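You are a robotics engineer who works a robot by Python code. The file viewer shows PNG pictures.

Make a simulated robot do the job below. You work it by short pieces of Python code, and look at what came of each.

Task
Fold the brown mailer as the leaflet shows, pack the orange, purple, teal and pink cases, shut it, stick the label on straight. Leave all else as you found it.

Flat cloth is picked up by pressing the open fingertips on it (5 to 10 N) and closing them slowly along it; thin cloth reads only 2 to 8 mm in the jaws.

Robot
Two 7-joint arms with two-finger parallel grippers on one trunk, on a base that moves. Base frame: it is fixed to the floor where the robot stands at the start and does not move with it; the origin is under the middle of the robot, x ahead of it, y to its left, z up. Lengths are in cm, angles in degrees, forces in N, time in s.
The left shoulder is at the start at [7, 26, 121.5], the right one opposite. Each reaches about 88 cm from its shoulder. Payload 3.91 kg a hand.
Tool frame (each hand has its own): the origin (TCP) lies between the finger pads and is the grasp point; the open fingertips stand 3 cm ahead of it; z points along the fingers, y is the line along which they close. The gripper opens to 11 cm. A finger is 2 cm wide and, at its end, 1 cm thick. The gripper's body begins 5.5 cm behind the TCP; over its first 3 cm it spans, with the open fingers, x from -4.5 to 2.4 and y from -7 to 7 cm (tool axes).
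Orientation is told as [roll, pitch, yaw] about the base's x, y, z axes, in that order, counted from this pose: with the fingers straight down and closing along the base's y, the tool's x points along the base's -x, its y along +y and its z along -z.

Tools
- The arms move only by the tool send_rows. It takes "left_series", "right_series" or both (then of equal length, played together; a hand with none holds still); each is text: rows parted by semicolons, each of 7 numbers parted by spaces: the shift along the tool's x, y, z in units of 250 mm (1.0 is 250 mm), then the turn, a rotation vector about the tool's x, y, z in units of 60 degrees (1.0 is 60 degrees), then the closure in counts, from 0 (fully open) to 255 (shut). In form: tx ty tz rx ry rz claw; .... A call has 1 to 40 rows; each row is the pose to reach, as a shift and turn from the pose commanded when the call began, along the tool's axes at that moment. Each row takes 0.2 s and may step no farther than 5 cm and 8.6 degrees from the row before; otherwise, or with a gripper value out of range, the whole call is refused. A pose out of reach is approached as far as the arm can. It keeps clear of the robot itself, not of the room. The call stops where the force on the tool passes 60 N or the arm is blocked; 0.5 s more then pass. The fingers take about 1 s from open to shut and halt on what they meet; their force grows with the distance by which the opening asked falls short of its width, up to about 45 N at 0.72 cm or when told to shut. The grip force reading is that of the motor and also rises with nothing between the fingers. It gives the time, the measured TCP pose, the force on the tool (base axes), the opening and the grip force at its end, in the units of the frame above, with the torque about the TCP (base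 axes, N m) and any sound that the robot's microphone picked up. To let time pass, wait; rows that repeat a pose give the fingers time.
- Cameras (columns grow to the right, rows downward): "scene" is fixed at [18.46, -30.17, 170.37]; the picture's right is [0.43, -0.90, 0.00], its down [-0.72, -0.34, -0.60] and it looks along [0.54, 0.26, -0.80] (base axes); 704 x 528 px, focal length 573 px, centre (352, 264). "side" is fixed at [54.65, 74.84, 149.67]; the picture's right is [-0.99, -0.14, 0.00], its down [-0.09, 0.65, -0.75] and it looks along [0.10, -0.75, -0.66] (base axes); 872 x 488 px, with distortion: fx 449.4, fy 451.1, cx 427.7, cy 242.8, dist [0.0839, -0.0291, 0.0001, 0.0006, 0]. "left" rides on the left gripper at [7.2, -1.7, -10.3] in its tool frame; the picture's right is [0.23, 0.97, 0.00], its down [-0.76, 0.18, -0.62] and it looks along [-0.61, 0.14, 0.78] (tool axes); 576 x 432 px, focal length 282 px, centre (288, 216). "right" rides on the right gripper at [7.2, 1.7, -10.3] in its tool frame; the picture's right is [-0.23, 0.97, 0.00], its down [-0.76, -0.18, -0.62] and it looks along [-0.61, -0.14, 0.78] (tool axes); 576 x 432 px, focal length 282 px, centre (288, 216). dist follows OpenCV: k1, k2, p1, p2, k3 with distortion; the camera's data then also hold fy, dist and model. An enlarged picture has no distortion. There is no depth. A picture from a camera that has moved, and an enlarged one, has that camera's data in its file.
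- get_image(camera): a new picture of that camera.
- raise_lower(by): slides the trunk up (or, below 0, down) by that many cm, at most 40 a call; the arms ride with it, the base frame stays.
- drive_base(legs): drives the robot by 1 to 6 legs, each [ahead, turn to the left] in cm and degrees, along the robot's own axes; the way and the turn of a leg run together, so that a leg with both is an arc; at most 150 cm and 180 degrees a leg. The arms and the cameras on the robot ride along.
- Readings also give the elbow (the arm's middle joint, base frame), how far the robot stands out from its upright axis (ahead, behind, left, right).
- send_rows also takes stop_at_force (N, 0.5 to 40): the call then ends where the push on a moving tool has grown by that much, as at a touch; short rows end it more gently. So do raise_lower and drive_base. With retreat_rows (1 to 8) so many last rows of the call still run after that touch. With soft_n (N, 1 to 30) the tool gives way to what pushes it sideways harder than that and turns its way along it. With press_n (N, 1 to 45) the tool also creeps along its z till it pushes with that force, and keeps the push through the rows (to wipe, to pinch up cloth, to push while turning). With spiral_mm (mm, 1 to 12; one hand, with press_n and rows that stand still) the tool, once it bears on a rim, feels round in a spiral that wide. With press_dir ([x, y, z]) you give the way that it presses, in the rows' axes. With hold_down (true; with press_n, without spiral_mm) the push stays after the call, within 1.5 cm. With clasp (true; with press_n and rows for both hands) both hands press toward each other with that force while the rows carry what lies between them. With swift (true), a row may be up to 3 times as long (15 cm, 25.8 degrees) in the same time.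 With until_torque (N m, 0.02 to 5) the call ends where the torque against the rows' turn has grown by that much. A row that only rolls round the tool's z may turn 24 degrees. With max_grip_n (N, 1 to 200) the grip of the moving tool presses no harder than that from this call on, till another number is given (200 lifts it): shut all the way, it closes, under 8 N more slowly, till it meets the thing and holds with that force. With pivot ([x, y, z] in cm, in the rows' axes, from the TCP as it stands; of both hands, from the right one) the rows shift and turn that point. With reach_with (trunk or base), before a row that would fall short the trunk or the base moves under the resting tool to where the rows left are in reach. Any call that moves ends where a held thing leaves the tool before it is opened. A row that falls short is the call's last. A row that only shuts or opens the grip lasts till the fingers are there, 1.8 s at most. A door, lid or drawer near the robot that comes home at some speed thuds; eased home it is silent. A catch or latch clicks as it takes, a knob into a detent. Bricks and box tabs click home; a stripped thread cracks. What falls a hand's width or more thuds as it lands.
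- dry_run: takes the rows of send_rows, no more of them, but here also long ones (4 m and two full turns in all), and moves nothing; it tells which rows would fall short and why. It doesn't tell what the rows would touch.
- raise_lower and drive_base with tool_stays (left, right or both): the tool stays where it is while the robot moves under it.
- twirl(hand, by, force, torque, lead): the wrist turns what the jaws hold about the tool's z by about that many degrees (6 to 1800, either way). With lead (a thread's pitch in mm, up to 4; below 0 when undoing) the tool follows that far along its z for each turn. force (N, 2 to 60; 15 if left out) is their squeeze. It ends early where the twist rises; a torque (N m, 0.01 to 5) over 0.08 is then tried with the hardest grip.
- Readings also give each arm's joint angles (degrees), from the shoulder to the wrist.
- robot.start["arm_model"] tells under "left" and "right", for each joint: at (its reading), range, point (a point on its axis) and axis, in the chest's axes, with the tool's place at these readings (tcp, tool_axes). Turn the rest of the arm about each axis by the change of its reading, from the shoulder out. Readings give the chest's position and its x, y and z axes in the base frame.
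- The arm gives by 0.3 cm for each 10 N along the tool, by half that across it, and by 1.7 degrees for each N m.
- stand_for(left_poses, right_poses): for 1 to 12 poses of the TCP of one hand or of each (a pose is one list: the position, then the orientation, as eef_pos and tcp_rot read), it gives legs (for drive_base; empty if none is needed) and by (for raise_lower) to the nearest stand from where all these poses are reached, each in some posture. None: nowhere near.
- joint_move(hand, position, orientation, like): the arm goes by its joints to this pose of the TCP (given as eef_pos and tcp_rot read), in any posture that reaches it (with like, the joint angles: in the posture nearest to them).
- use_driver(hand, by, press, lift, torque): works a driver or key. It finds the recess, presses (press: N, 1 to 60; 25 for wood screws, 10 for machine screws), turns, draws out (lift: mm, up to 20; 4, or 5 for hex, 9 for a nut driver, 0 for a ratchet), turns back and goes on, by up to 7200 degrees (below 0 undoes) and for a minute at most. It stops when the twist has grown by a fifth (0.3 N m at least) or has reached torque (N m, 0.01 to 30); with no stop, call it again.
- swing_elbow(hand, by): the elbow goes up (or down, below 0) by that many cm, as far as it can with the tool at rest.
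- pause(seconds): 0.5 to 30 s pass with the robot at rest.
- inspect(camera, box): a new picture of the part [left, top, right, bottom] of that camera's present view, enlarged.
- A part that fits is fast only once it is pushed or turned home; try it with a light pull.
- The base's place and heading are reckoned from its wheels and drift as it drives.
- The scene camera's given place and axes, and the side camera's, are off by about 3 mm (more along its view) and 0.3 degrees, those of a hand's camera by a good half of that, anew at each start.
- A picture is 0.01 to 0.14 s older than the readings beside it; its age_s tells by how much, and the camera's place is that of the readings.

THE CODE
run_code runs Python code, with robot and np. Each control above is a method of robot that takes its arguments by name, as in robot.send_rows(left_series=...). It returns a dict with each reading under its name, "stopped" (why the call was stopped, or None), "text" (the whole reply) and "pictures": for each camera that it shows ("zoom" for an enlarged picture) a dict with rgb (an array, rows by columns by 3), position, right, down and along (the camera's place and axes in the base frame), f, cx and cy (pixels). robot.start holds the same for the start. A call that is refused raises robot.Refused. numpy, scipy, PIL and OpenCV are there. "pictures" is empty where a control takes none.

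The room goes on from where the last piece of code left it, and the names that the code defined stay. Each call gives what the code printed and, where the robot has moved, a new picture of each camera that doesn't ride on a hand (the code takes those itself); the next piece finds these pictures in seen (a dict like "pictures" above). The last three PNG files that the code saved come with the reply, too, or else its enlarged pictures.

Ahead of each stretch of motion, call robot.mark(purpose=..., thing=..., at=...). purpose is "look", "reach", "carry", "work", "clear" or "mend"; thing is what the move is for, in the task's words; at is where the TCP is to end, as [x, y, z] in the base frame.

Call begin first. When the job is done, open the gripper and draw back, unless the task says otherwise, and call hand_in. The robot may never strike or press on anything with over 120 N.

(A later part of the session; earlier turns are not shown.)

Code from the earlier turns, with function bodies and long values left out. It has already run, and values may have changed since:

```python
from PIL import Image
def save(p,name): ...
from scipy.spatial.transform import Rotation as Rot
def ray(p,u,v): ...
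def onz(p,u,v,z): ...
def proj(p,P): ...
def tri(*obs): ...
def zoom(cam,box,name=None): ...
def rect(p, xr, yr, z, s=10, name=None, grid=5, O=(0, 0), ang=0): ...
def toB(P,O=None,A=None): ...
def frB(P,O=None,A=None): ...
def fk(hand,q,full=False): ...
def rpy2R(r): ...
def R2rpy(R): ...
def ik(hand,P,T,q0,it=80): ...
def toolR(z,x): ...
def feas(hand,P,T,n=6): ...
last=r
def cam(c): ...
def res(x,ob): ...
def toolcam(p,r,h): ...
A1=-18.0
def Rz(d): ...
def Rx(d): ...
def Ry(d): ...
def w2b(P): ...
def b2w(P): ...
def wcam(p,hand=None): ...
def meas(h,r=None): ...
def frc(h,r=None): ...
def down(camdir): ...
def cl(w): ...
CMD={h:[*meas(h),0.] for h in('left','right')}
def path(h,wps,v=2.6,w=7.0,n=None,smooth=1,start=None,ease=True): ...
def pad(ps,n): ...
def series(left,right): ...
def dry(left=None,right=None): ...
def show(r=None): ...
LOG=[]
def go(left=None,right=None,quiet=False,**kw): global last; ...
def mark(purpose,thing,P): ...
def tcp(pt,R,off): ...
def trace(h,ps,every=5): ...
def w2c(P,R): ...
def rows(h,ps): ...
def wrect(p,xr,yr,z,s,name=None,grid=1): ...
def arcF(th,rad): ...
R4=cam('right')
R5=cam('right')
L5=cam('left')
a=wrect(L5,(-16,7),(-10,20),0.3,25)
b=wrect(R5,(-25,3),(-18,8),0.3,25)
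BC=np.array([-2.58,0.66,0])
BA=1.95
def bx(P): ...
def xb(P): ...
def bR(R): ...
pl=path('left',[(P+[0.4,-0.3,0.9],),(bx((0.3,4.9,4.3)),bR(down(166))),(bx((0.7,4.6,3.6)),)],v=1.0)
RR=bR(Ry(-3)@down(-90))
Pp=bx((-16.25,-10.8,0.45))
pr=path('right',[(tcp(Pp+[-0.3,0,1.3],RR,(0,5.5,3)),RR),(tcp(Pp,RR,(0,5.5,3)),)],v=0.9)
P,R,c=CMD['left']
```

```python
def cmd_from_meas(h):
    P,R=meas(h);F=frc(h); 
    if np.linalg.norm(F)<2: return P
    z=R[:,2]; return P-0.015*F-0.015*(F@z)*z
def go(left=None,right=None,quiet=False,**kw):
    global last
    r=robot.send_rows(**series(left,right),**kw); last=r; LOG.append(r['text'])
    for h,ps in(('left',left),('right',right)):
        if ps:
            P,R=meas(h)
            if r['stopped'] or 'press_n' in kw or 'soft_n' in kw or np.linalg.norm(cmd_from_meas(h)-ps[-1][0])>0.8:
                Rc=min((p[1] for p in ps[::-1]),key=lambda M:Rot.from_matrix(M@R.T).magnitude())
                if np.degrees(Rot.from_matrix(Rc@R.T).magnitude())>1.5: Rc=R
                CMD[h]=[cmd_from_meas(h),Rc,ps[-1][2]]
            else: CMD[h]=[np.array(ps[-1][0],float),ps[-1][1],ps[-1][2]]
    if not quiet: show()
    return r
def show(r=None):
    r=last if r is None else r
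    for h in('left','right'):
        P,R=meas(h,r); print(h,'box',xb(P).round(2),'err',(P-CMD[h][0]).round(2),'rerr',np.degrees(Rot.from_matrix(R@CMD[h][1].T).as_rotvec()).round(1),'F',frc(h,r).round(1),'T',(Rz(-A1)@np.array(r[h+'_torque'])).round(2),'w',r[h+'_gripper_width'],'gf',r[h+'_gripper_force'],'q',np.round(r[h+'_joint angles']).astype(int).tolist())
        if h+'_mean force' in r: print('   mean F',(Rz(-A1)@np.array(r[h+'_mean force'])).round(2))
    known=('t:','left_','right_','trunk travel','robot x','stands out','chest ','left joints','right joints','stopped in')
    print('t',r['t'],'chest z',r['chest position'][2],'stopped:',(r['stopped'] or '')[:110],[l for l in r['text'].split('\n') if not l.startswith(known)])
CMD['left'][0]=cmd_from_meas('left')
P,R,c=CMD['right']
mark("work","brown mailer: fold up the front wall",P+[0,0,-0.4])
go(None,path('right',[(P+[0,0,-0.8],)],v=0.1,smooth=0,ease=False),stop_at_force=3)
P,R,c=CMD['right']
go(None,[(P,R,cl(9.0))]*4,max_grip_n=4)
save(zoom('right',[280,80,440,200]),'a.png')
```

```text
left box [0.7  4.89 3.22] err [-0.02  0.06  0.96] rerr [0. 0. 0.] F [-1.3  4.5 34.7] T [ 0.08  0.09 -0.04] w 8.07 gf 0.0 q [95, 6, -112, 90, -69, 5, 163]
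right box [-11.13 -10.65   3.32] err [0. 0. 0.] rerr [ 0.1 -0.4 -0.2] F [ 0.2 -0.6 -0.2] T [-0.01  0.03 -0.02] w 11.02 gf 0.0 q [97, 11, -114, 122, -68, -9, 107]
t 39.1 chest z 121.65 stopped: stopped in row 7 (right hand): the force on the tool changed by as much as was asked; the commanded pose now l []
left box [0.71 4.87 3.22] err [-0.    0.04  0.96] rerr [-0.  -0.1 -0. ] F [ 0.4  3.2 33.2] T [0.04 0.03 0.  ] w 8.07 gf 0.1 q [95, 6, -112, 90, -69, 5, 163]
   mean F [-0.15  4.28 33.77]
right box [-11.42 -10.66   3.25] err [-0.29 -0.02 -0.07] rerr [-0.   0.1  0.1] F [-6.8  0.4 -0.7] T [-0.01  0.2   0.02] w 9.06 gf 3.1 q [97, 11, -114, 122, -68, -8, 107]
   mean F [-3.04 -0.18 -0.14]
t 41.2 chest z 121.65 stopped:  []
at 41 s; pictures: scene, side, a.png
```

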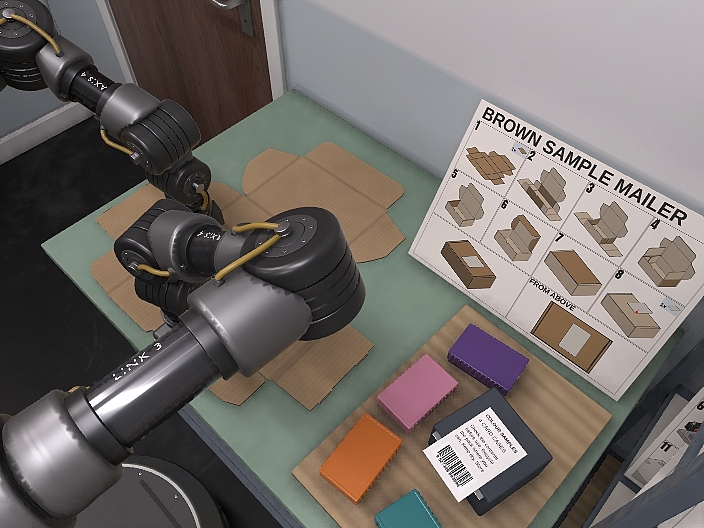

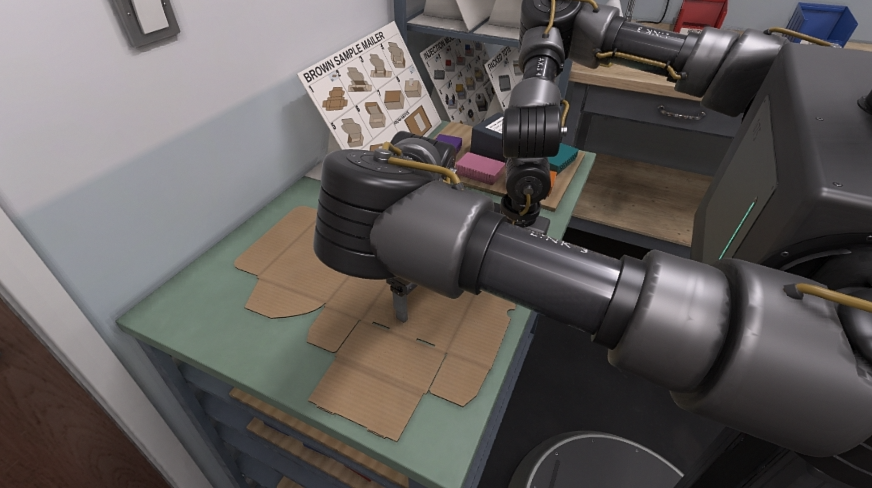

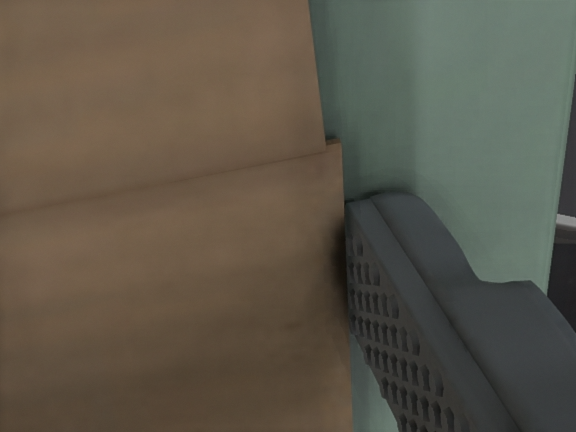

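```python
P,R,c=CMD['right']; Pe=P.copy()
ps=[(P+[0,0,z],R,cl(8.0)) for z in (0,0.05,0.2,0.45,0.8,1.2,1.6,1.9,2.0)]
mark("work","brown mailer: fold up the front wall",ps[-1][0])
go(None,ps,max_grip_n=4)
save(zoom('right',[200,20,480,230]),'a.png');save(zoom('side',[380,280,560,430]),'b.png')
```

```text
left box [0.72 4.87 3.22] err [0.01 0.04 0.96] rerr [ 0.  -0.   0.2] F [-0.4  4.  34.4] T [ 0.05  0.09 -0.02] w 8.07 gf 0.1 q [95, 6, -112, 90, -69, 5, 163]
right box [-10.8  -10.6    5.31] err [ 0.33  0.05 -0.01] rerr [ 0.  -0.5  0. ] F [ 0.1 -0.9  0.3] T [-0.03  0.01  0.02] w 8.08 gf 0.0 q [99, 12, -112, 123, -69, -6, 107]
t 50.0 chest z 121.65 stopped:  []
at 50 s; pictures: scene, side, a.png, b.png
```

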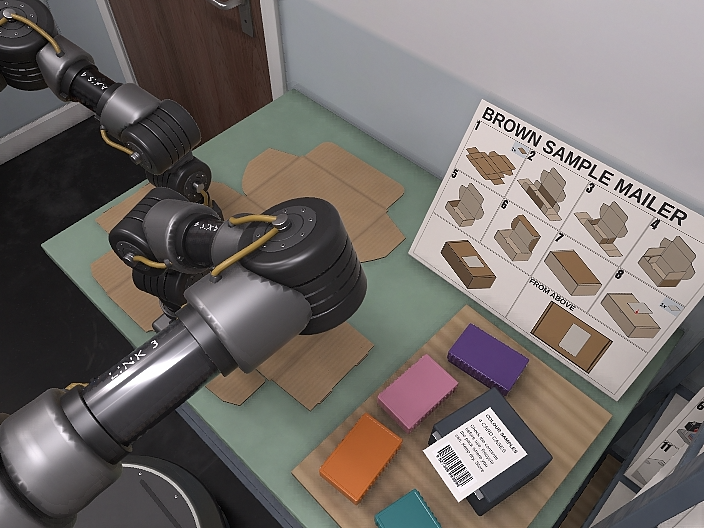

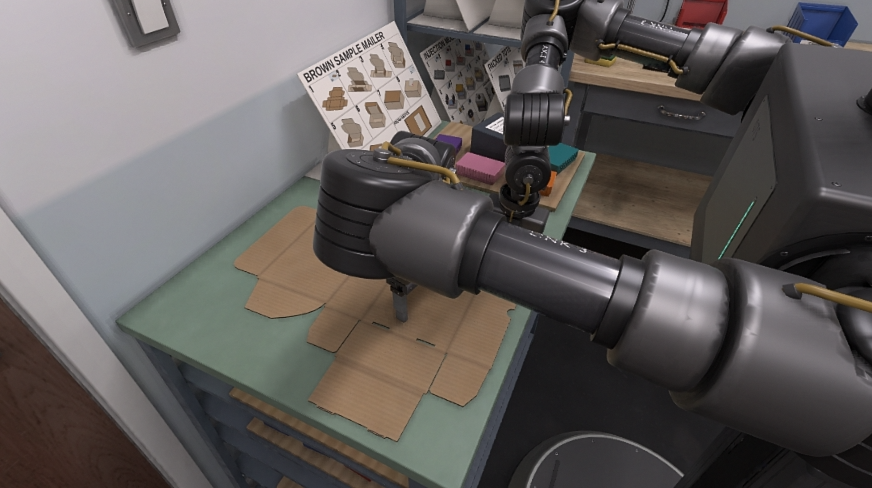

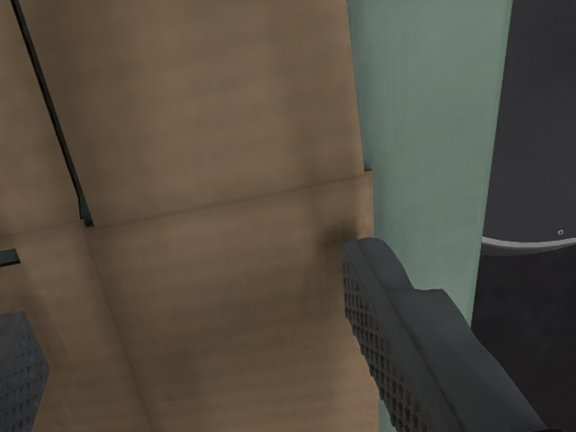

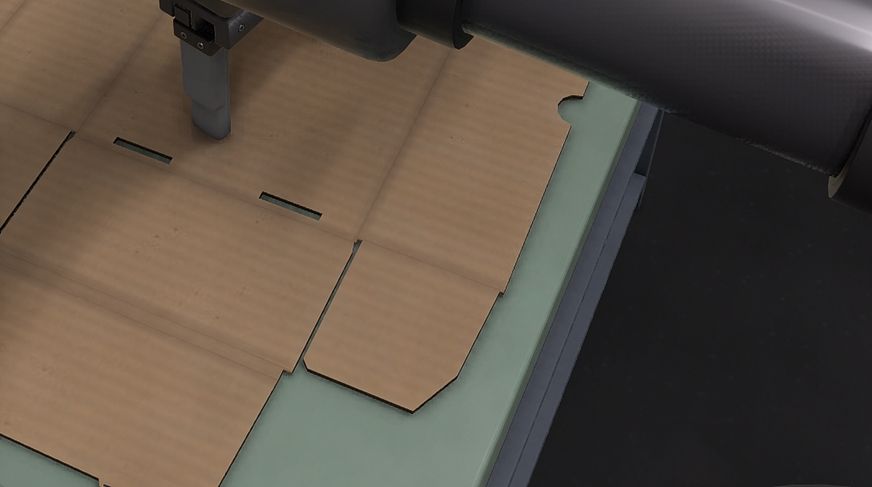

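```python
P,R,c=CMD['right']
R=bR(Ry(-2.5)@down(-90))
P1=bx((-11.15,-10.6,3.75))
mark("mend","brown mailer: front wall",P1)
go(None,path('right',[(bx((-11.15,-10.6,4.6)),R,cl(10.4)),(P1,R,cl(10.4))],v=0.4,smooth=0),max_grip_n=5,quiet=True)
P,R,c=CMD['right']
go(None,path('right',[(P+[0,0,-0.9],)],v=0.1,smooth=0,ease=False),stop_at_force=3)
P,R,c=CMD['right']
mark("work","brown mailer: fold up the front wall",P+[0,0,1])
go(None,[(P,R,cl(7.5))],max_grip_n=5)
save(zoom('right',[280,80,440,200]),'a.png')
go(None,[(P+[0,0,0.2],R,cl(7.5))])
save(zoom('right',[280,80,440,200]),'b.png')
```

```text
left box [0.72 4.86 3.22] err [0.01 0.04 0.96] rerr [ 0.  -0.   0.2] F [-1.5  3.  33.6] T [ 0.04  0.09 -0.03] w 8.07 gf 0.0 q [95, 6, -112, 90, -69, 5, 163]
right box [-10.85 -10.63   3.27] err [0. 0. 0.] rerr [ 0.  -0.4  0.1] F [-0.1  0.5  0.4] T [-0.01 -0.   -0.02] w 10.37 gf 0.0 q [97, 12, -113, 121, -69, -8, 105]
t 53.3 chest z 121.65 stopped: stopped in row 6 (right hand): the force on the tool changed by as much as was asked; the commanded pose now l []
left box [0.74 4.86 3.22] err [0.02 0.03 0.96] rerr [-0.  -0.1  0.3] F [ 2.3  3.5 32.6] T [0.04 0.02 0.04] w 8.07 gf 0.1 q [95, 6, -112, 90, -69, 5, 163]
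   mean F [ 1.05  3.33 33.14]
right box [-11.09 -10.73   3.3 ] err [-0.23 -0.11  0.03] rerr [-0.1 -0.1 -0. ] F [-7.  -0.2  0. ] T [-0.03  0.21  0.08] w 9.49 gf 3.2 q [97, 11, -113, 121, -69, -8, 106]
   mean F [-5.4  -0.88 -0.19]
t 58.4 chest z 121.65 stopped:  []
left box [0.74 4.86 3.22] err [0.02 0.03 0.96] rerr [-0.  -0.1  0.3] F [ 2.5  2.9 33.5] T [0.07 0.04 0.01] w 8.07 gf 0.1 q [95, 6, -112, 90, -69, 5, 163]
right box [-11.19 -10.63   3.41] err [-0.33 -0.01 -0.06] rerr [-0.2  0.1  0. ] F [-7.7 -2.7 -0.8] T [-0.09  0.23  0.1 ] w 9.51 gf 3.3 q [97, 11, -113, 121, -69, -7, 106]
t 59.8 chest z 121.62 stopped:  []
at 60 s; pictures: scene, side, a.png, b.png
```

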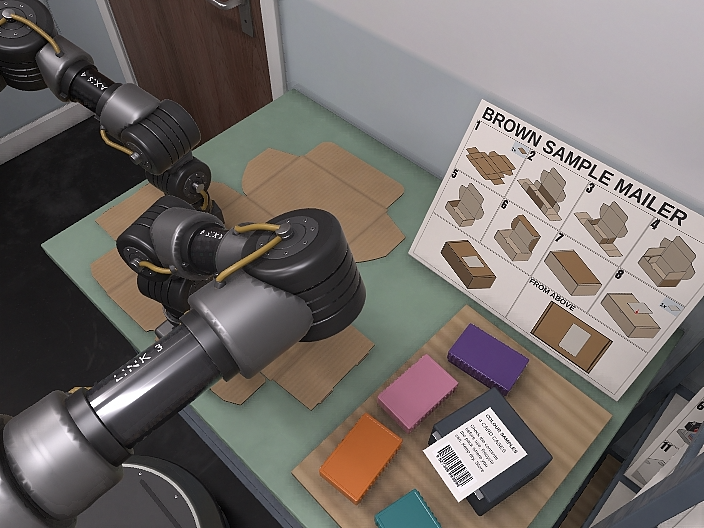

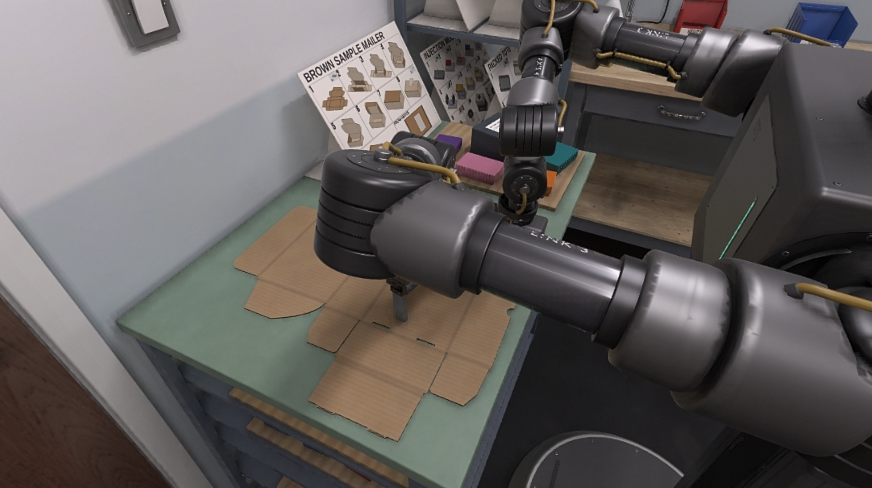

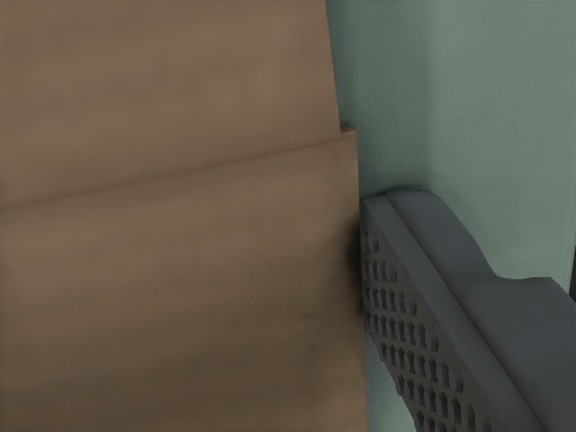

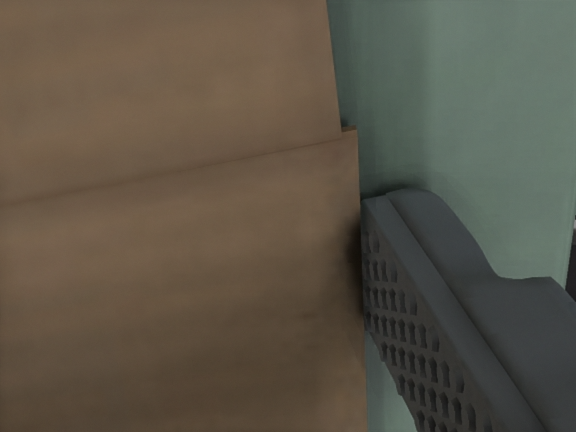

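```python
P,R,c=CMD['right']
go(None,[(P+[0,0,0.4],R,c)])
save(zoom('right',[280,80,440,200]),'a.png')
```

```text
left box [0.74 4.86 3.21] err [0.02 0.03 0.95] rerr [-0.  -0.1  0.3] F [ 1.9  2.4 34.6] T [0.04 0.05 0.03] w 8.07 gf 0.1 q [95, 6, -112, 90, -69, 5, 163]
right box [-11.12 -10.72   3.9 ] err [-0.26 -0.1   0.03] rerr [-0.2 -0.  -0.1] F [-6.5 -1.3 -1.1] T [-0.04  0.18  0.03] w 9.46 gf 3.1 q [97, 12, -112, 122, -69, -7, 106]
t 63.2 chest z 121.62 stopped:  []
at 64 s; pictures: scene, side, a.png
```

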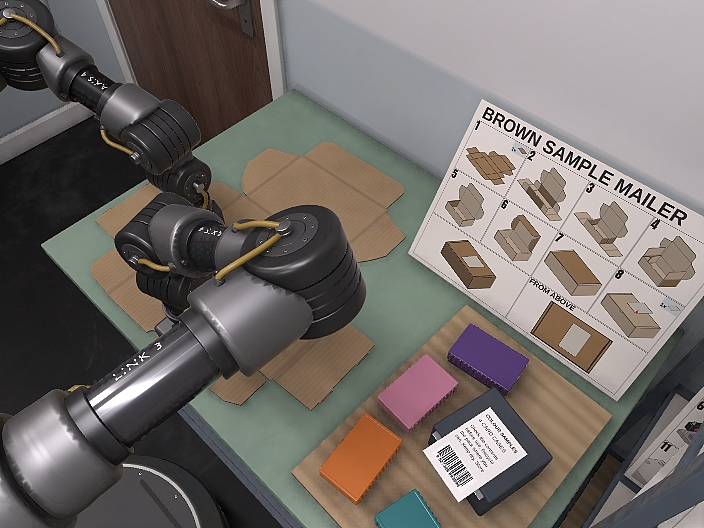

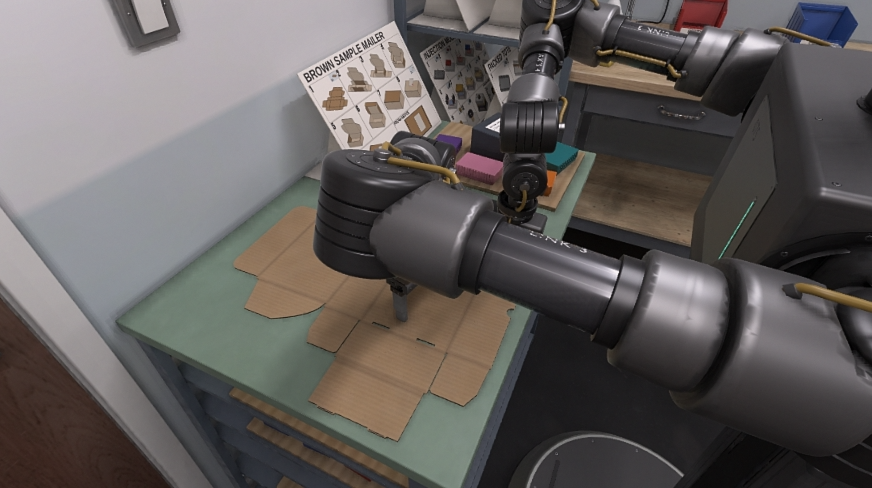

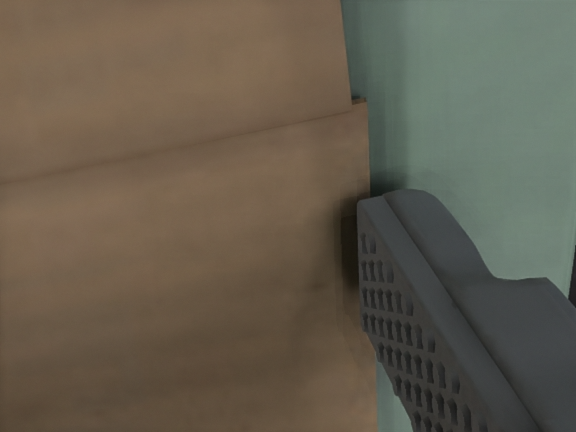

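```python
P,R,c=CMD['right']; P0=P-[0,0,0.62]
mark("mend","brown mailer: front wall",P0)
L=7.8
ps=[(P,R,cl(10.4)),(P-[0,0,0.35],R,cl(10.4)),(P0,R,cl(10.4))]
go(None,ps,quiet=True)
def arcF(th,rad): return P0+Rz(BA)@[L-rad*np.cos(np.radians(th)),0,rad*np.sin(np.radians(th))]
ps=[(P0,R,cl(8.0))]+[(arcF(t,L-d),R,cl(8.0)) for t,d in ((4.5,0.05),(12,0.1),(21,0.12),(30,0.1),(37,0.05),(41,0))]
mark("work","brown mailer: fold up the front wall",ps[-1][0])
go(None,ps,max_grip_n=6)
save(cam('right'),'a.png')
```

```text
left box [0.67 4.98 3.14] err [-0.05  0.15  0.88] rerr [-0.  -0.1  0.3] F [ 0.5  2.1 35.8] T [0.05 0.08 0.09] w 8.06 gf 0.0 q [95, 6, -112, 90, -69, 5, 163]
right box [ -8.95 -10.55   8.54] err [-0.01  0.08  0.17] rerr [-0.1 -0.9 -0.2] F [ 0.9 -0.1 -0.7] T [-0.03 -0.02 -0.01] w 7.89 gf 0.0 q [102, 13, -109, 121, -71, 0, 104]
t 72.2 chest z 121.58 stopped:  []
at 72 s; pictures: scene, side, a.png
```

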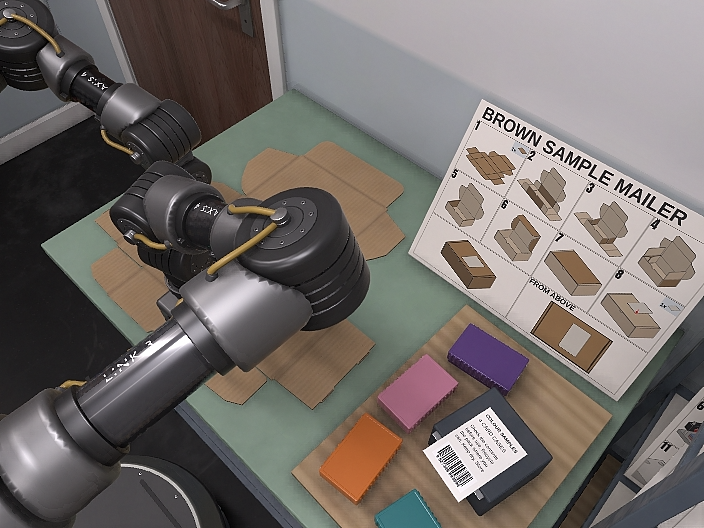

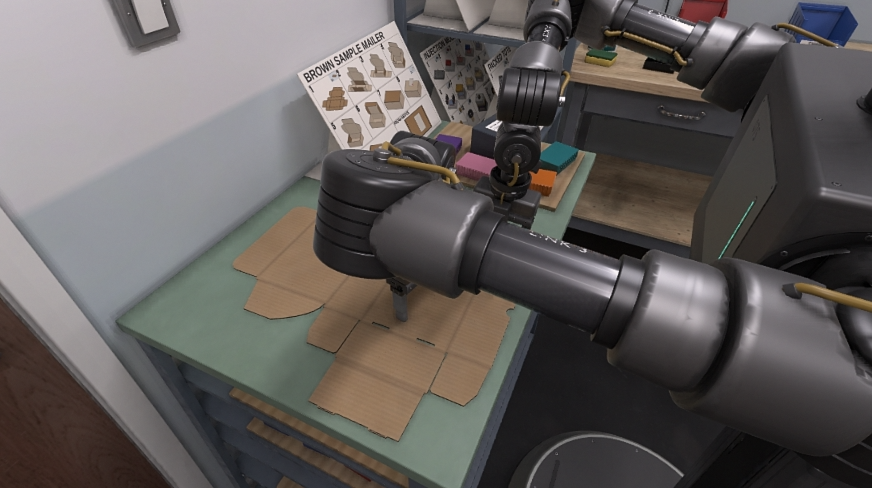

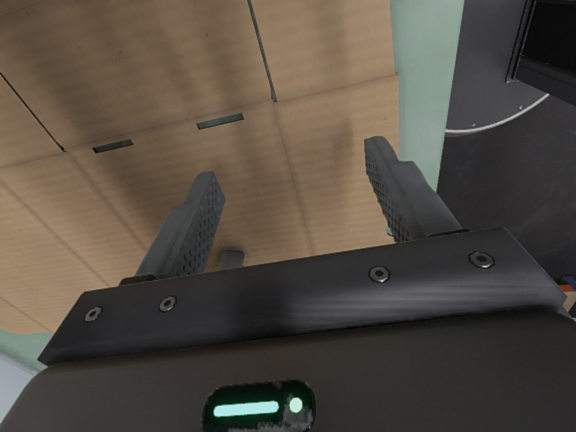

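```python
print(LOG[-2]); 
R6=cam('right')
wrect(R6,(-25,3),(-20,8),0.3,30,'a.png')
save(zoom('side',[380,280,560,430]),'b.png')
save(zoom('scene',[180,310,380,420]),'c.png')
```

```text
t: 65.6
left_eef_pos: [64.21, 21.13, 89.26]
left_tcp_rot: [0.0, -0.3, -29.5]
left_ft_force: [0.9, 2.9, 35.1]
left_still pressing with: 35
left_torque: [0.06, 0.04, 0.08]
left_gripper_width: 8.07
left_gripper_force: 0.0
left_joint angles: [95.1, 6.1, -111.5, 90.5, -69.0, 4.8, 162.8]
left_elbow: [64.68, 43.25, 123.95]
right_eef_pos: [48.85, 9.44, 89.53]
right_tcp_rot: [-3.1, 0.0, 73.8]
right_ft_force: [-0.4, 0.6, 0.0]
right_torque: [-0.01, -0.01, -0.01]
right_gripper_width: 10.37
right_gripper_force: 0.0
right_joint angles: [96.7, 11.5, -112.7, 121.4, -69.1, -8.0, 105.7]
right_elbow: [46.37, -11.81, 124.89]
right joints allow a turn about the tool's z of: [60.0, -280.0]
trunk travel left (down, up): [-72.6, 21.4]
robot x, y, heading: [13.23, 31.51, -18.2]
stands out: [56.0, 28.4, 34.0, 38.3]
chest position: [13.23, 31.38, 121.58]
chest axes: [[0.9504, -0.311, 0.0029], [0.311, 0.9504, 0.0001], [-0.0028, 0.0008, 1.0]]
at 72 s; pictures: a.png, b.png, c.png
```

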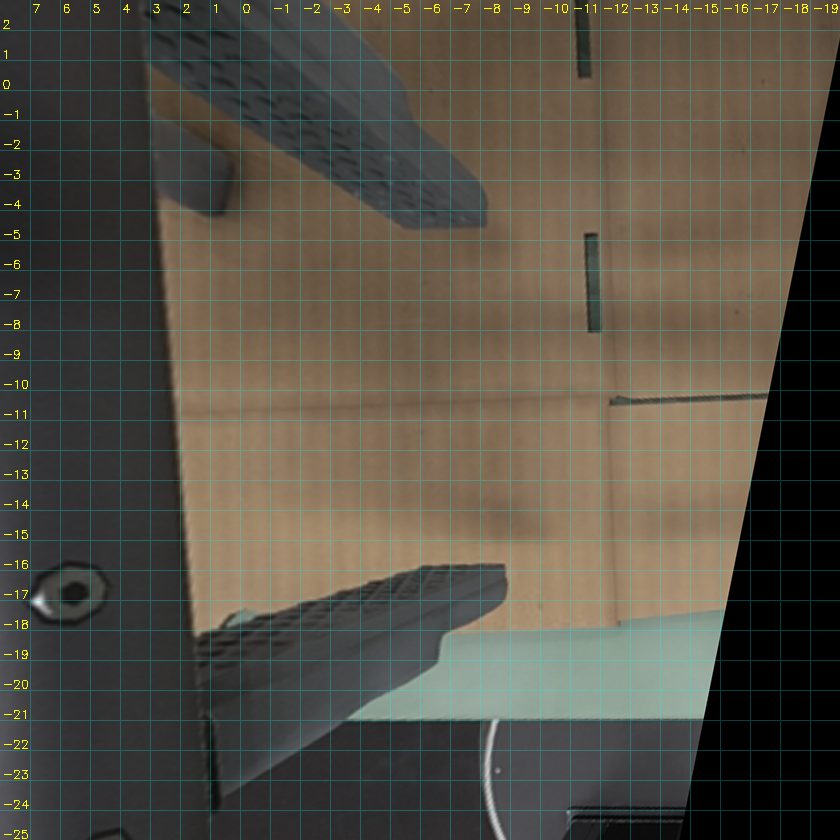

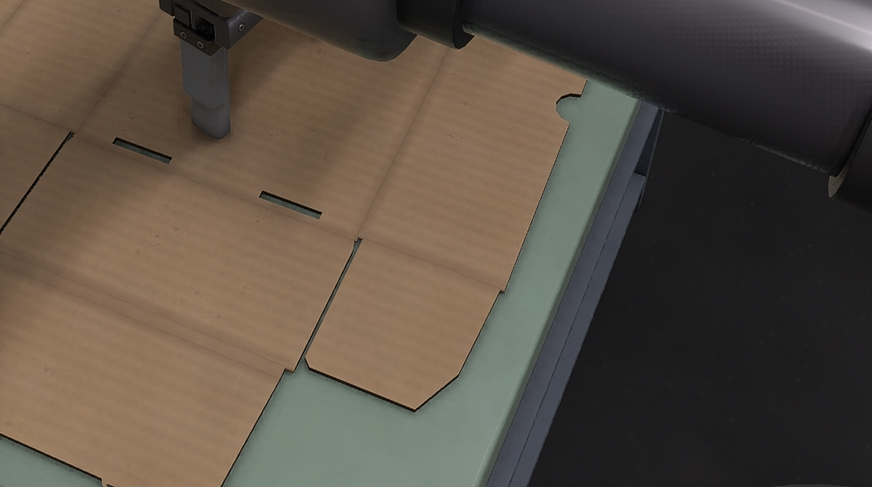

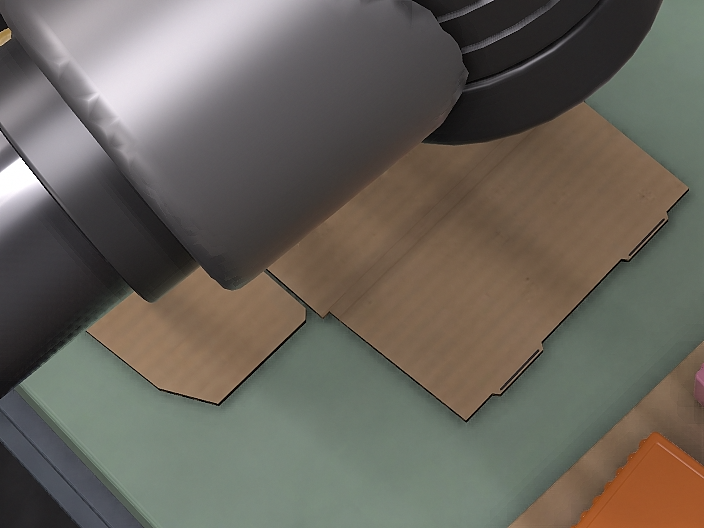

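```python
BC=np.array([-2.5,0.55,0]);BA=2.6
def simpush(cp,d,n=70,c=19.5):
    C=BC.copy();A=BA;G=np.array([8.3,0,0])
    for i in range(n):
        r=(Rz(A)@(np.array([*cp,0])-G))[:2]; p=np.array([-r[1],r[0]]); v=np.linalg.solve(np.eye(2)+np.outer(p,p)/c**2,np.array(d)/n); w=p@v/c**2
        g=C+Rz(A)@G+[*v,0]; A+=np.degrees(w); C=g-Rz(A)@G
    return C,A
for ang,ln in((140,7),(135,7.5),(145,6.5)):
    d=ln*np.array([np.cos(np.radians(ang)),np.sin(np.radians(ang))]); C,A=simpush((14.6,-19),d)
    print(ang,ln,C.round(1),round(A,1),[(C+Rz(A)@[*p,0]).round(1)[:2] for p in((-15.9,-10.5),(28.7,-18.7),(39,-11.3),(-7.6,-28.9))])
RP=bR(Rz(-26)@Ry(2.5)@down(-90))
nrm=Rz(BA-26)@np.array([1,0,0.]); Pp=bx((14.6,-19,0))+0.6*nrm
Pt=tcp(Pp,RP,(0,-5.5,3)); print(Pt)
pr=path('right',[(Pt+[-4,1.5,4.5],Rz(8)@RP,0),(Pt+[0,0,0.8],RP,0)],v=2.2)
P,R,c=CMD['left']
pl=path('left',[(meas('left')[0]+[0,0,1.3],)],v=0.5,smooth=0)
dry(pl,pr)
mark("mend","brown mailer: push it to the table's edge",Pt)
go(pl,pr,max_grip_n=200)
R7=cam('right');save(R7,'a.png');wrect(R7,(-2,26),(-26,0),0.3,25,'b.png');print(Pp)
```

```text
140 7 [-6.1  6.4  0. ] -2.8 [array([-22.5,  -3.3]), array([ 21.7, -13.7]), array([32.3, -6.8]), array([-15.1, -22.1])]
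135 7.5 [-6.2  7.1  0. ] -2.3 [array([-22.5,  -2.7]), array([ 21.7, -12.7]), array([32.3, -5.7]), array([-14.9, -21.5])]
145 6.5 [-5.9  5.7  0. ] -3.1 [array([-22.4,  -3.9]), array([ 21.7, -14.5]), array([32.4, -7.7]), array([-15.1, -22.7])]
[  8.57476936 -15.87616556   3.2370513 ]
every row is in reach
left box [0.47 5.15 3.85] err [-0.19  0.06 -0.59] rerr [-0.   0.3 -0.2] F [ 0.3 -0.5  1.6] T [-0.01 -0.   -0.01] w 8.11 gf 0.1 q [96, 7, -111, 92, -70, 5, 163]
right box [ 10.28 -16.87   4.06] err [-0.04  0.04  0.02] rerr [ 0.2 -0.4 -0.1] F [-0.9 -0.3 -0.4] T [-0.01  0.01 -0.02] w 10.82 gf 0.0 q [96, 10, -116, 66, -69, 18, 80]
t 75.8 chest z 121.62 stopped:  []
[ 13.49751987 -18.00642993   0.        ]
at 76 s; pictures: scene, side, a.png, b.png
```

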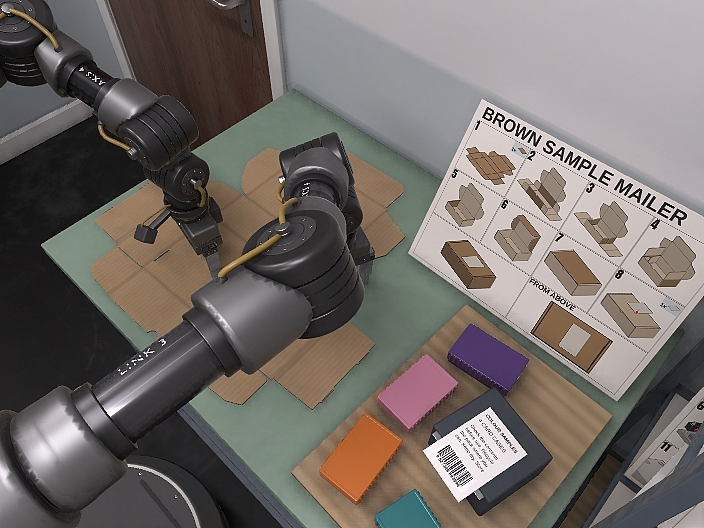

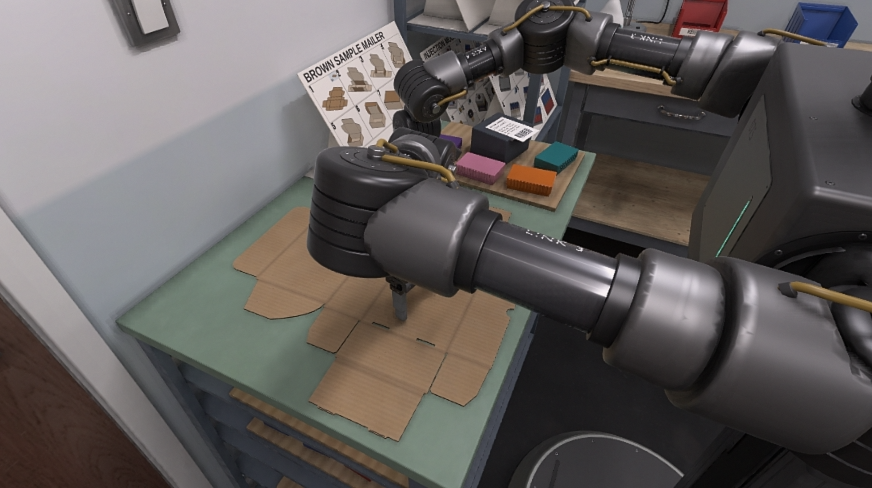

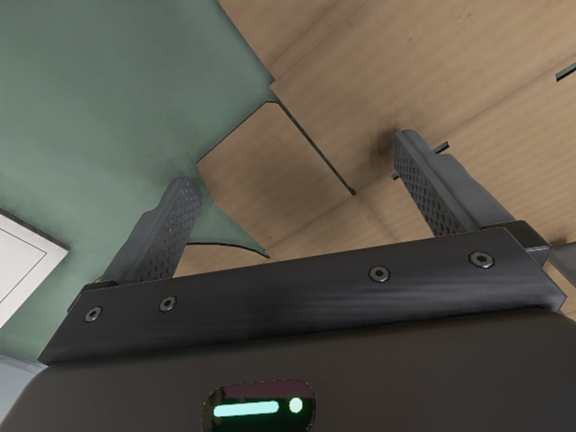

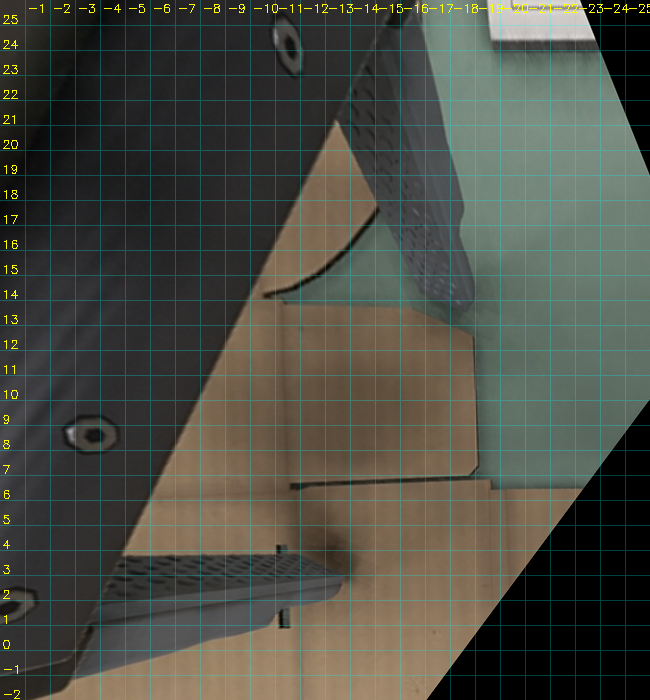

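```python
CMD['left'][0]=meas('left')[0]
P,R,c=CMD['right']
d=np.array([np.cos(np.radians(140)),np.sin(np.radians(140)),0])
mark("carry","brown mailer: push it to the table's edge",P+8*d-[0,0,0.8])
go(None,path('right',[(P+[0,0,-0.45],None,None,0.3),(P+[0,0,-1.3],None,None,0.12)],smooth=0,ease=False),stop_at_force=3)
P,R,c=CMD['right']
go(None,path('right',[(P+7.9*d+[0,0,-0.04],)],v=0.8,smooth=0))
R7=cam('right');L7=cam('left');wrect(R7,(-8,20),(-22,4),0.3,25,'a.png');wrect(L7,(-16,10),(-10,24),0.3,25,'b.png')
```

```text
left box [0.49 5.16 3.82] err [ 0.02  0.01 -0.03] rerr [-0.   0.3 -0.2] F [-0.3 -0.1 -0.3] T [-0.03  0.    0.  ] w 8.11 gf 0.0 q [96, 7, -111, 92, -70, 5, 163]
right box [ 10.27 -16.82   3.12] err [0. 0. 0.] rerr [ 0.2 -0.4 -0.1] F [-1.1  0.1  0.6] T [-0.02 -0.04  0.01] w 10.82 gf 0.0 q [95, 10, -117, 65, -68, 17, 80]
t 78.1 chest z 121.62 stopped: stopped in row 9 (right hand): the force on the tool changed by as much as was asked; the commanded pose now l []
left box [0.5  5.16 3.81] err [ 0.04  0.01 -0.04] rerr [-0.   0.3 -0.2] F [ 0.1  0.  -0.3] T [-0.01  0.03  0.02] w 8.11 gf 0.1 q [96, 7, -111, 92, -70, 5, 163]
right box [  4.64 -11.55   3.22] err [ 0.19 -0.07  0.14] rerr [ 0.1 -0.6 -0.2] F [0.9 0.1 1.2] T [-0.04 -0.04  0.04] w 10.83 gf 0.4 q [94, 10, -110, 81, -70, 9, 95]
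t 80.7 chest z 121.62 stopped:  []
at 81 s; pictures: scene, side, a.png, b.png
```

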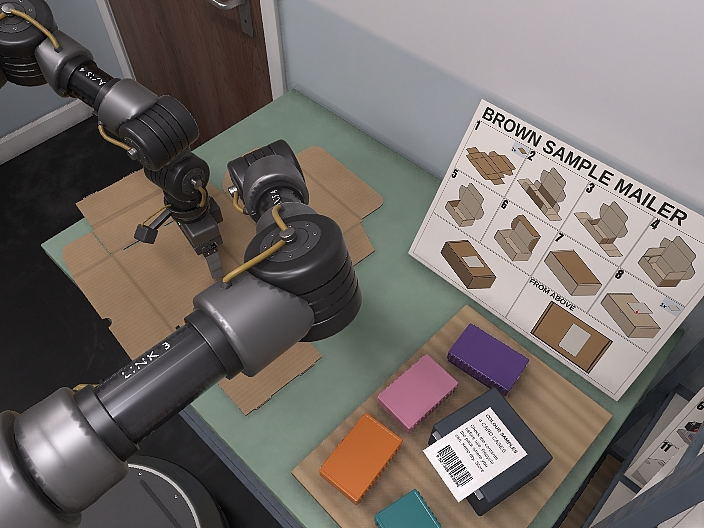

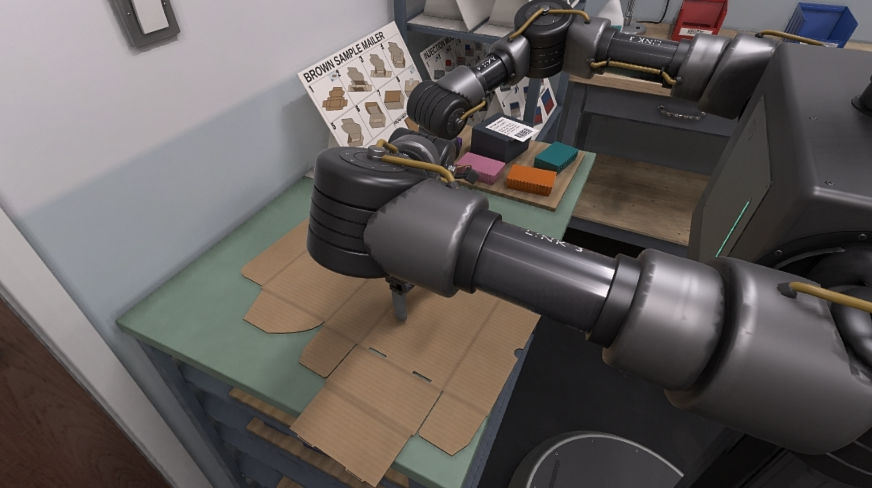

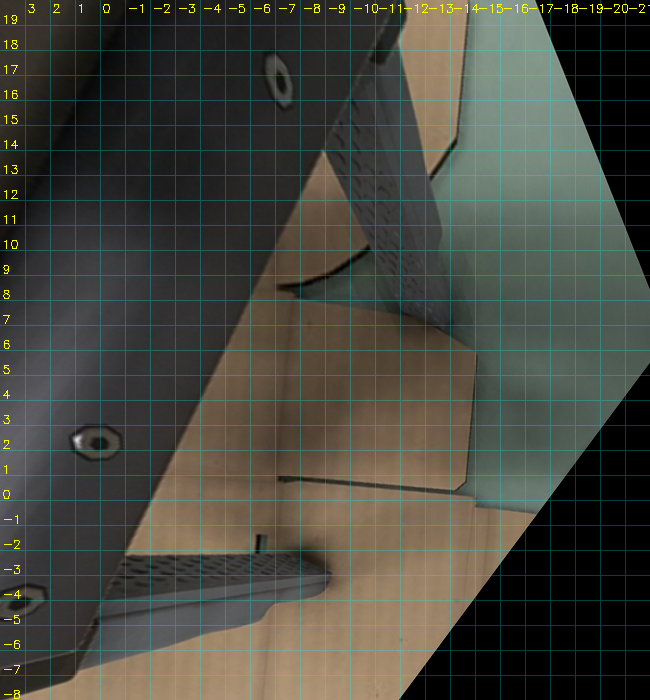

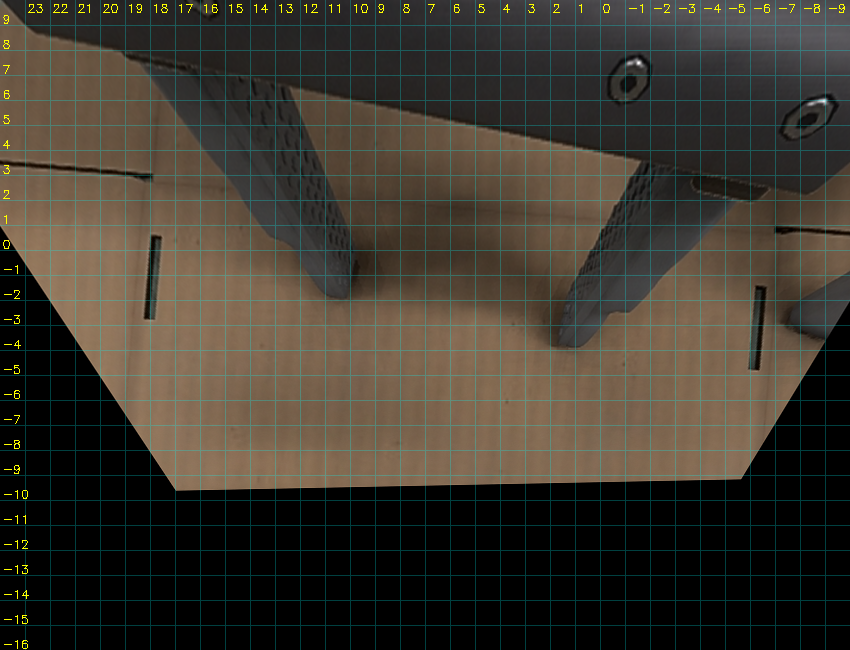

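```python
BC=np.array([-6.43,6.16,0]);BA=-4.72
P,R,c=CMD['right']
RF=bR(Ry(-25)@down(-90)); OF=(0,5.5,3)
pr=path('right',[(P+[-0.3,-0.2,2.5],),(tcp(bx((-9,-12,4.5)),bR(Ry(-14)@down(-100)),OF),bR(Ry(-14)@down(-100))),(tcp(bx((-16.9,-10.5,1.6)),RF,OF),RF),(tcp(bx((-16.7,-10.5,-1.2)),RF,OF),RF,None,1.0),(tcp(bx((-15.75,-10.5,-1.3)),RF,OF),RF,None,0.6)],v=1.8)
pl=path('left',[(bx((2.5,2.5,4.3)),down(160)),(bx((0.9,4.8,3.7)),down(158))],v=0.8)
dry(pl,pr)
mark("reach","brown mailer: front wall",pr[-1][0])
go(pl,pr)
P,R,c=CMD['left']
mark("work","brown mailer: hold the floor down",P-[0,0,0.5])
go([(P,R,c)]*6,press_n=22,hold_down=True)
save(cam('right'),'a.png');save(zoom('right',[320,80,480,200]),'b.png')
```

```text
every row is in reach
left box [0.96 4.82 3.88] err [0.07 0.02 0.18] rerr [ 0.1  0.2 -0.1] F [-0.4  0.1  0. ] T [-0.01 -0.    0.  ] w 8.11 gf 0.0 q [97, 15, -112, 104, -69, 2, 156]
right box [-11.91 -10.5    3.78] err [ 0.13 -0.01  0.04] rerr [ 0.1 -0.4  0. ] F [0.8 0.8 0.4] T [ 0.   -0.01  0.  ] w 10.82 gf 0.0 q [104, -24, -122, 133, -77, -24, 161]
t 85.7 chest z 121.48 stopped:  []
left box [0.99 4.77 3.29] err [-0.01  0.04  0.68] rerr [-0.1  0.  -0.1] F [-0.6  2.3 22.7] T [-0.02  0.08 -0.03] w 8.07 gf 0.0 q [96, 15, -112, 104, -69, 1, 156]
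   mean F [-0.4   1.81 14.67]
right box [-12.12 -10.4    3.75] err [-0.08  0.1   0.01] rerr [ 0.1 -0.6  0. ] F [ 0.5 -0.3  0.3] T [ 0.01 -0.01  0.  ] w 10.82 gf 0.1 q [104, -24, -122, 133, -77, -24, 161]
   mean F [ 0.06  0.07 -0.03]
t 87.0 chest z 121.54 stopped:  []
at 87 s; pictures: scene, side, a.png, b.png
```

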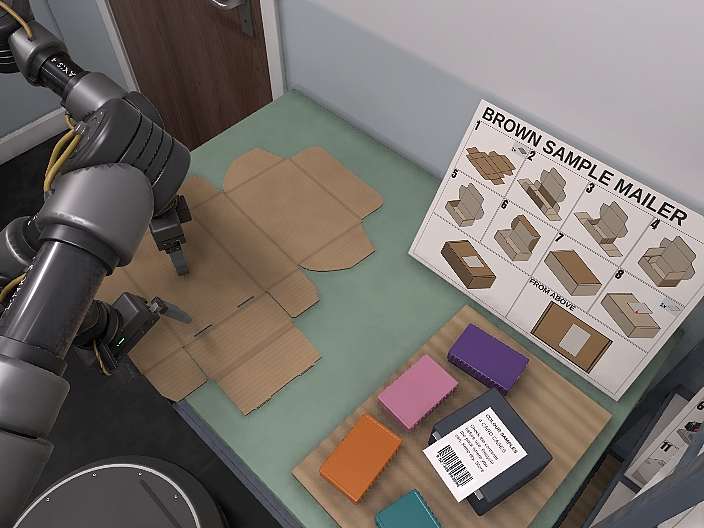

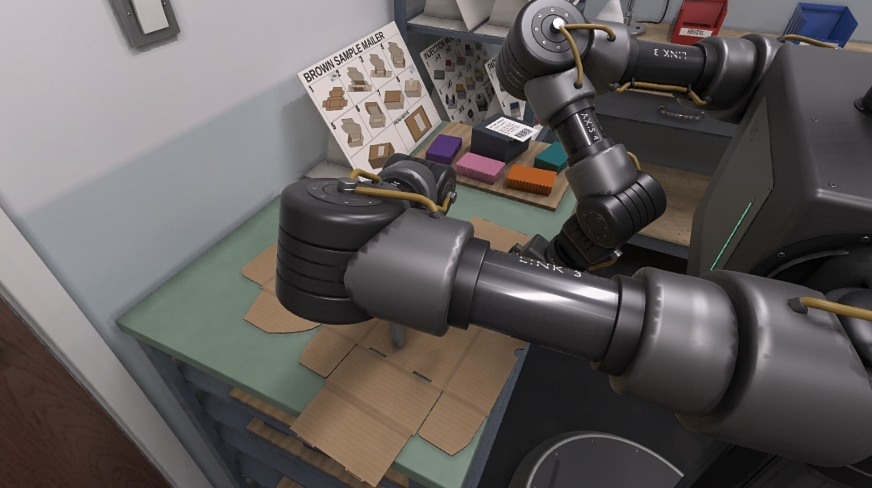

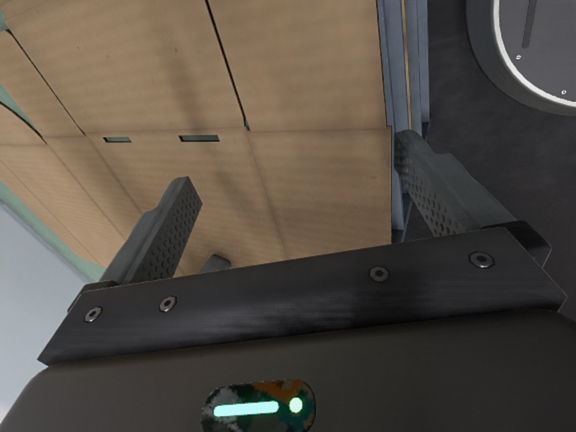

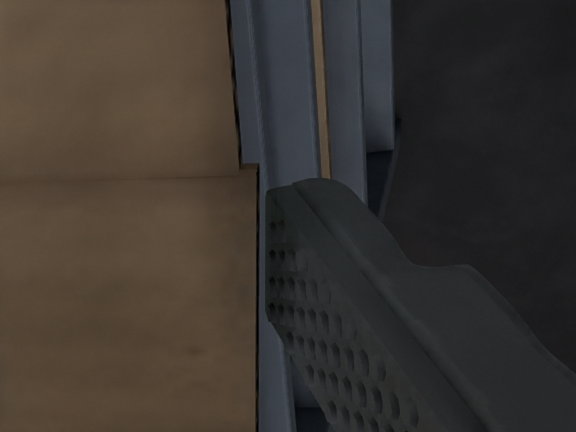

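```python
def fw(th,tau,s,rad):
    R=bR(Ry(-tau)@down(-90)); t=np.radians(th)
    pt=np.array([-8.1,-10.5,0.28])+rad*np.array([-np.cos(t),0,np.sin(t)])+0.24*np.array([-np.sin(t),0,-np.cos(t)])
    return (tcp(bx(pt),R,(0,5.41,3-s)),R,0)
wp=[fw(1,25,1.5,7.9)]+[fw(t,25,1.5,7.9) for t in(8,16,24,32,40,48,56)]+[fw(65,25,0,6.35),fw(73,21,0,6.35),fw(81,17,0,6.35),fw(90,13,0,6.35),fw(100,9,0,6.35),fw(110,5,0,6.35)]
pr=path('right',wp,v=0.9,smooth=0); print(len(pr))
dry(None,pr)
mark("work","brown mailer: fold up the front wall",pr[-1][0])
go(None,pr+[pr[-1]]*3)
save(cam('right'),'a.png');save(cam('left'),'b.png')
```

```text
20
every row is in reach
left box [1.04 4.8  3.25] err [0.05 0.06 0.64] rerr [-0.1 -0.2  0.2] F [ 2.8  1.2 22.6] T [-0.05  0.02  0.15] w 8.07 gf 0.0 q [96, 15, -112, 104, -69, 1, 156]
   mean F [ 2.69  2.82 22.48]
right box [ -1.32 -10.47  10.05] err [-0.29  0.06  0.26] rerr [-0.1  0.3  0.1] F [-2.9 -0.5  2.9] T [-0.    0.23  0.04] w 10.82 gf 1.8 q [109, 2, -114, 111, -64, 6, 111]
   mean F [-2.87 -0.49  2.22]
t 91.7 chest z 121.56 stopped:  []
at 92 s; pictures: scene, side, a.png, b.png
```

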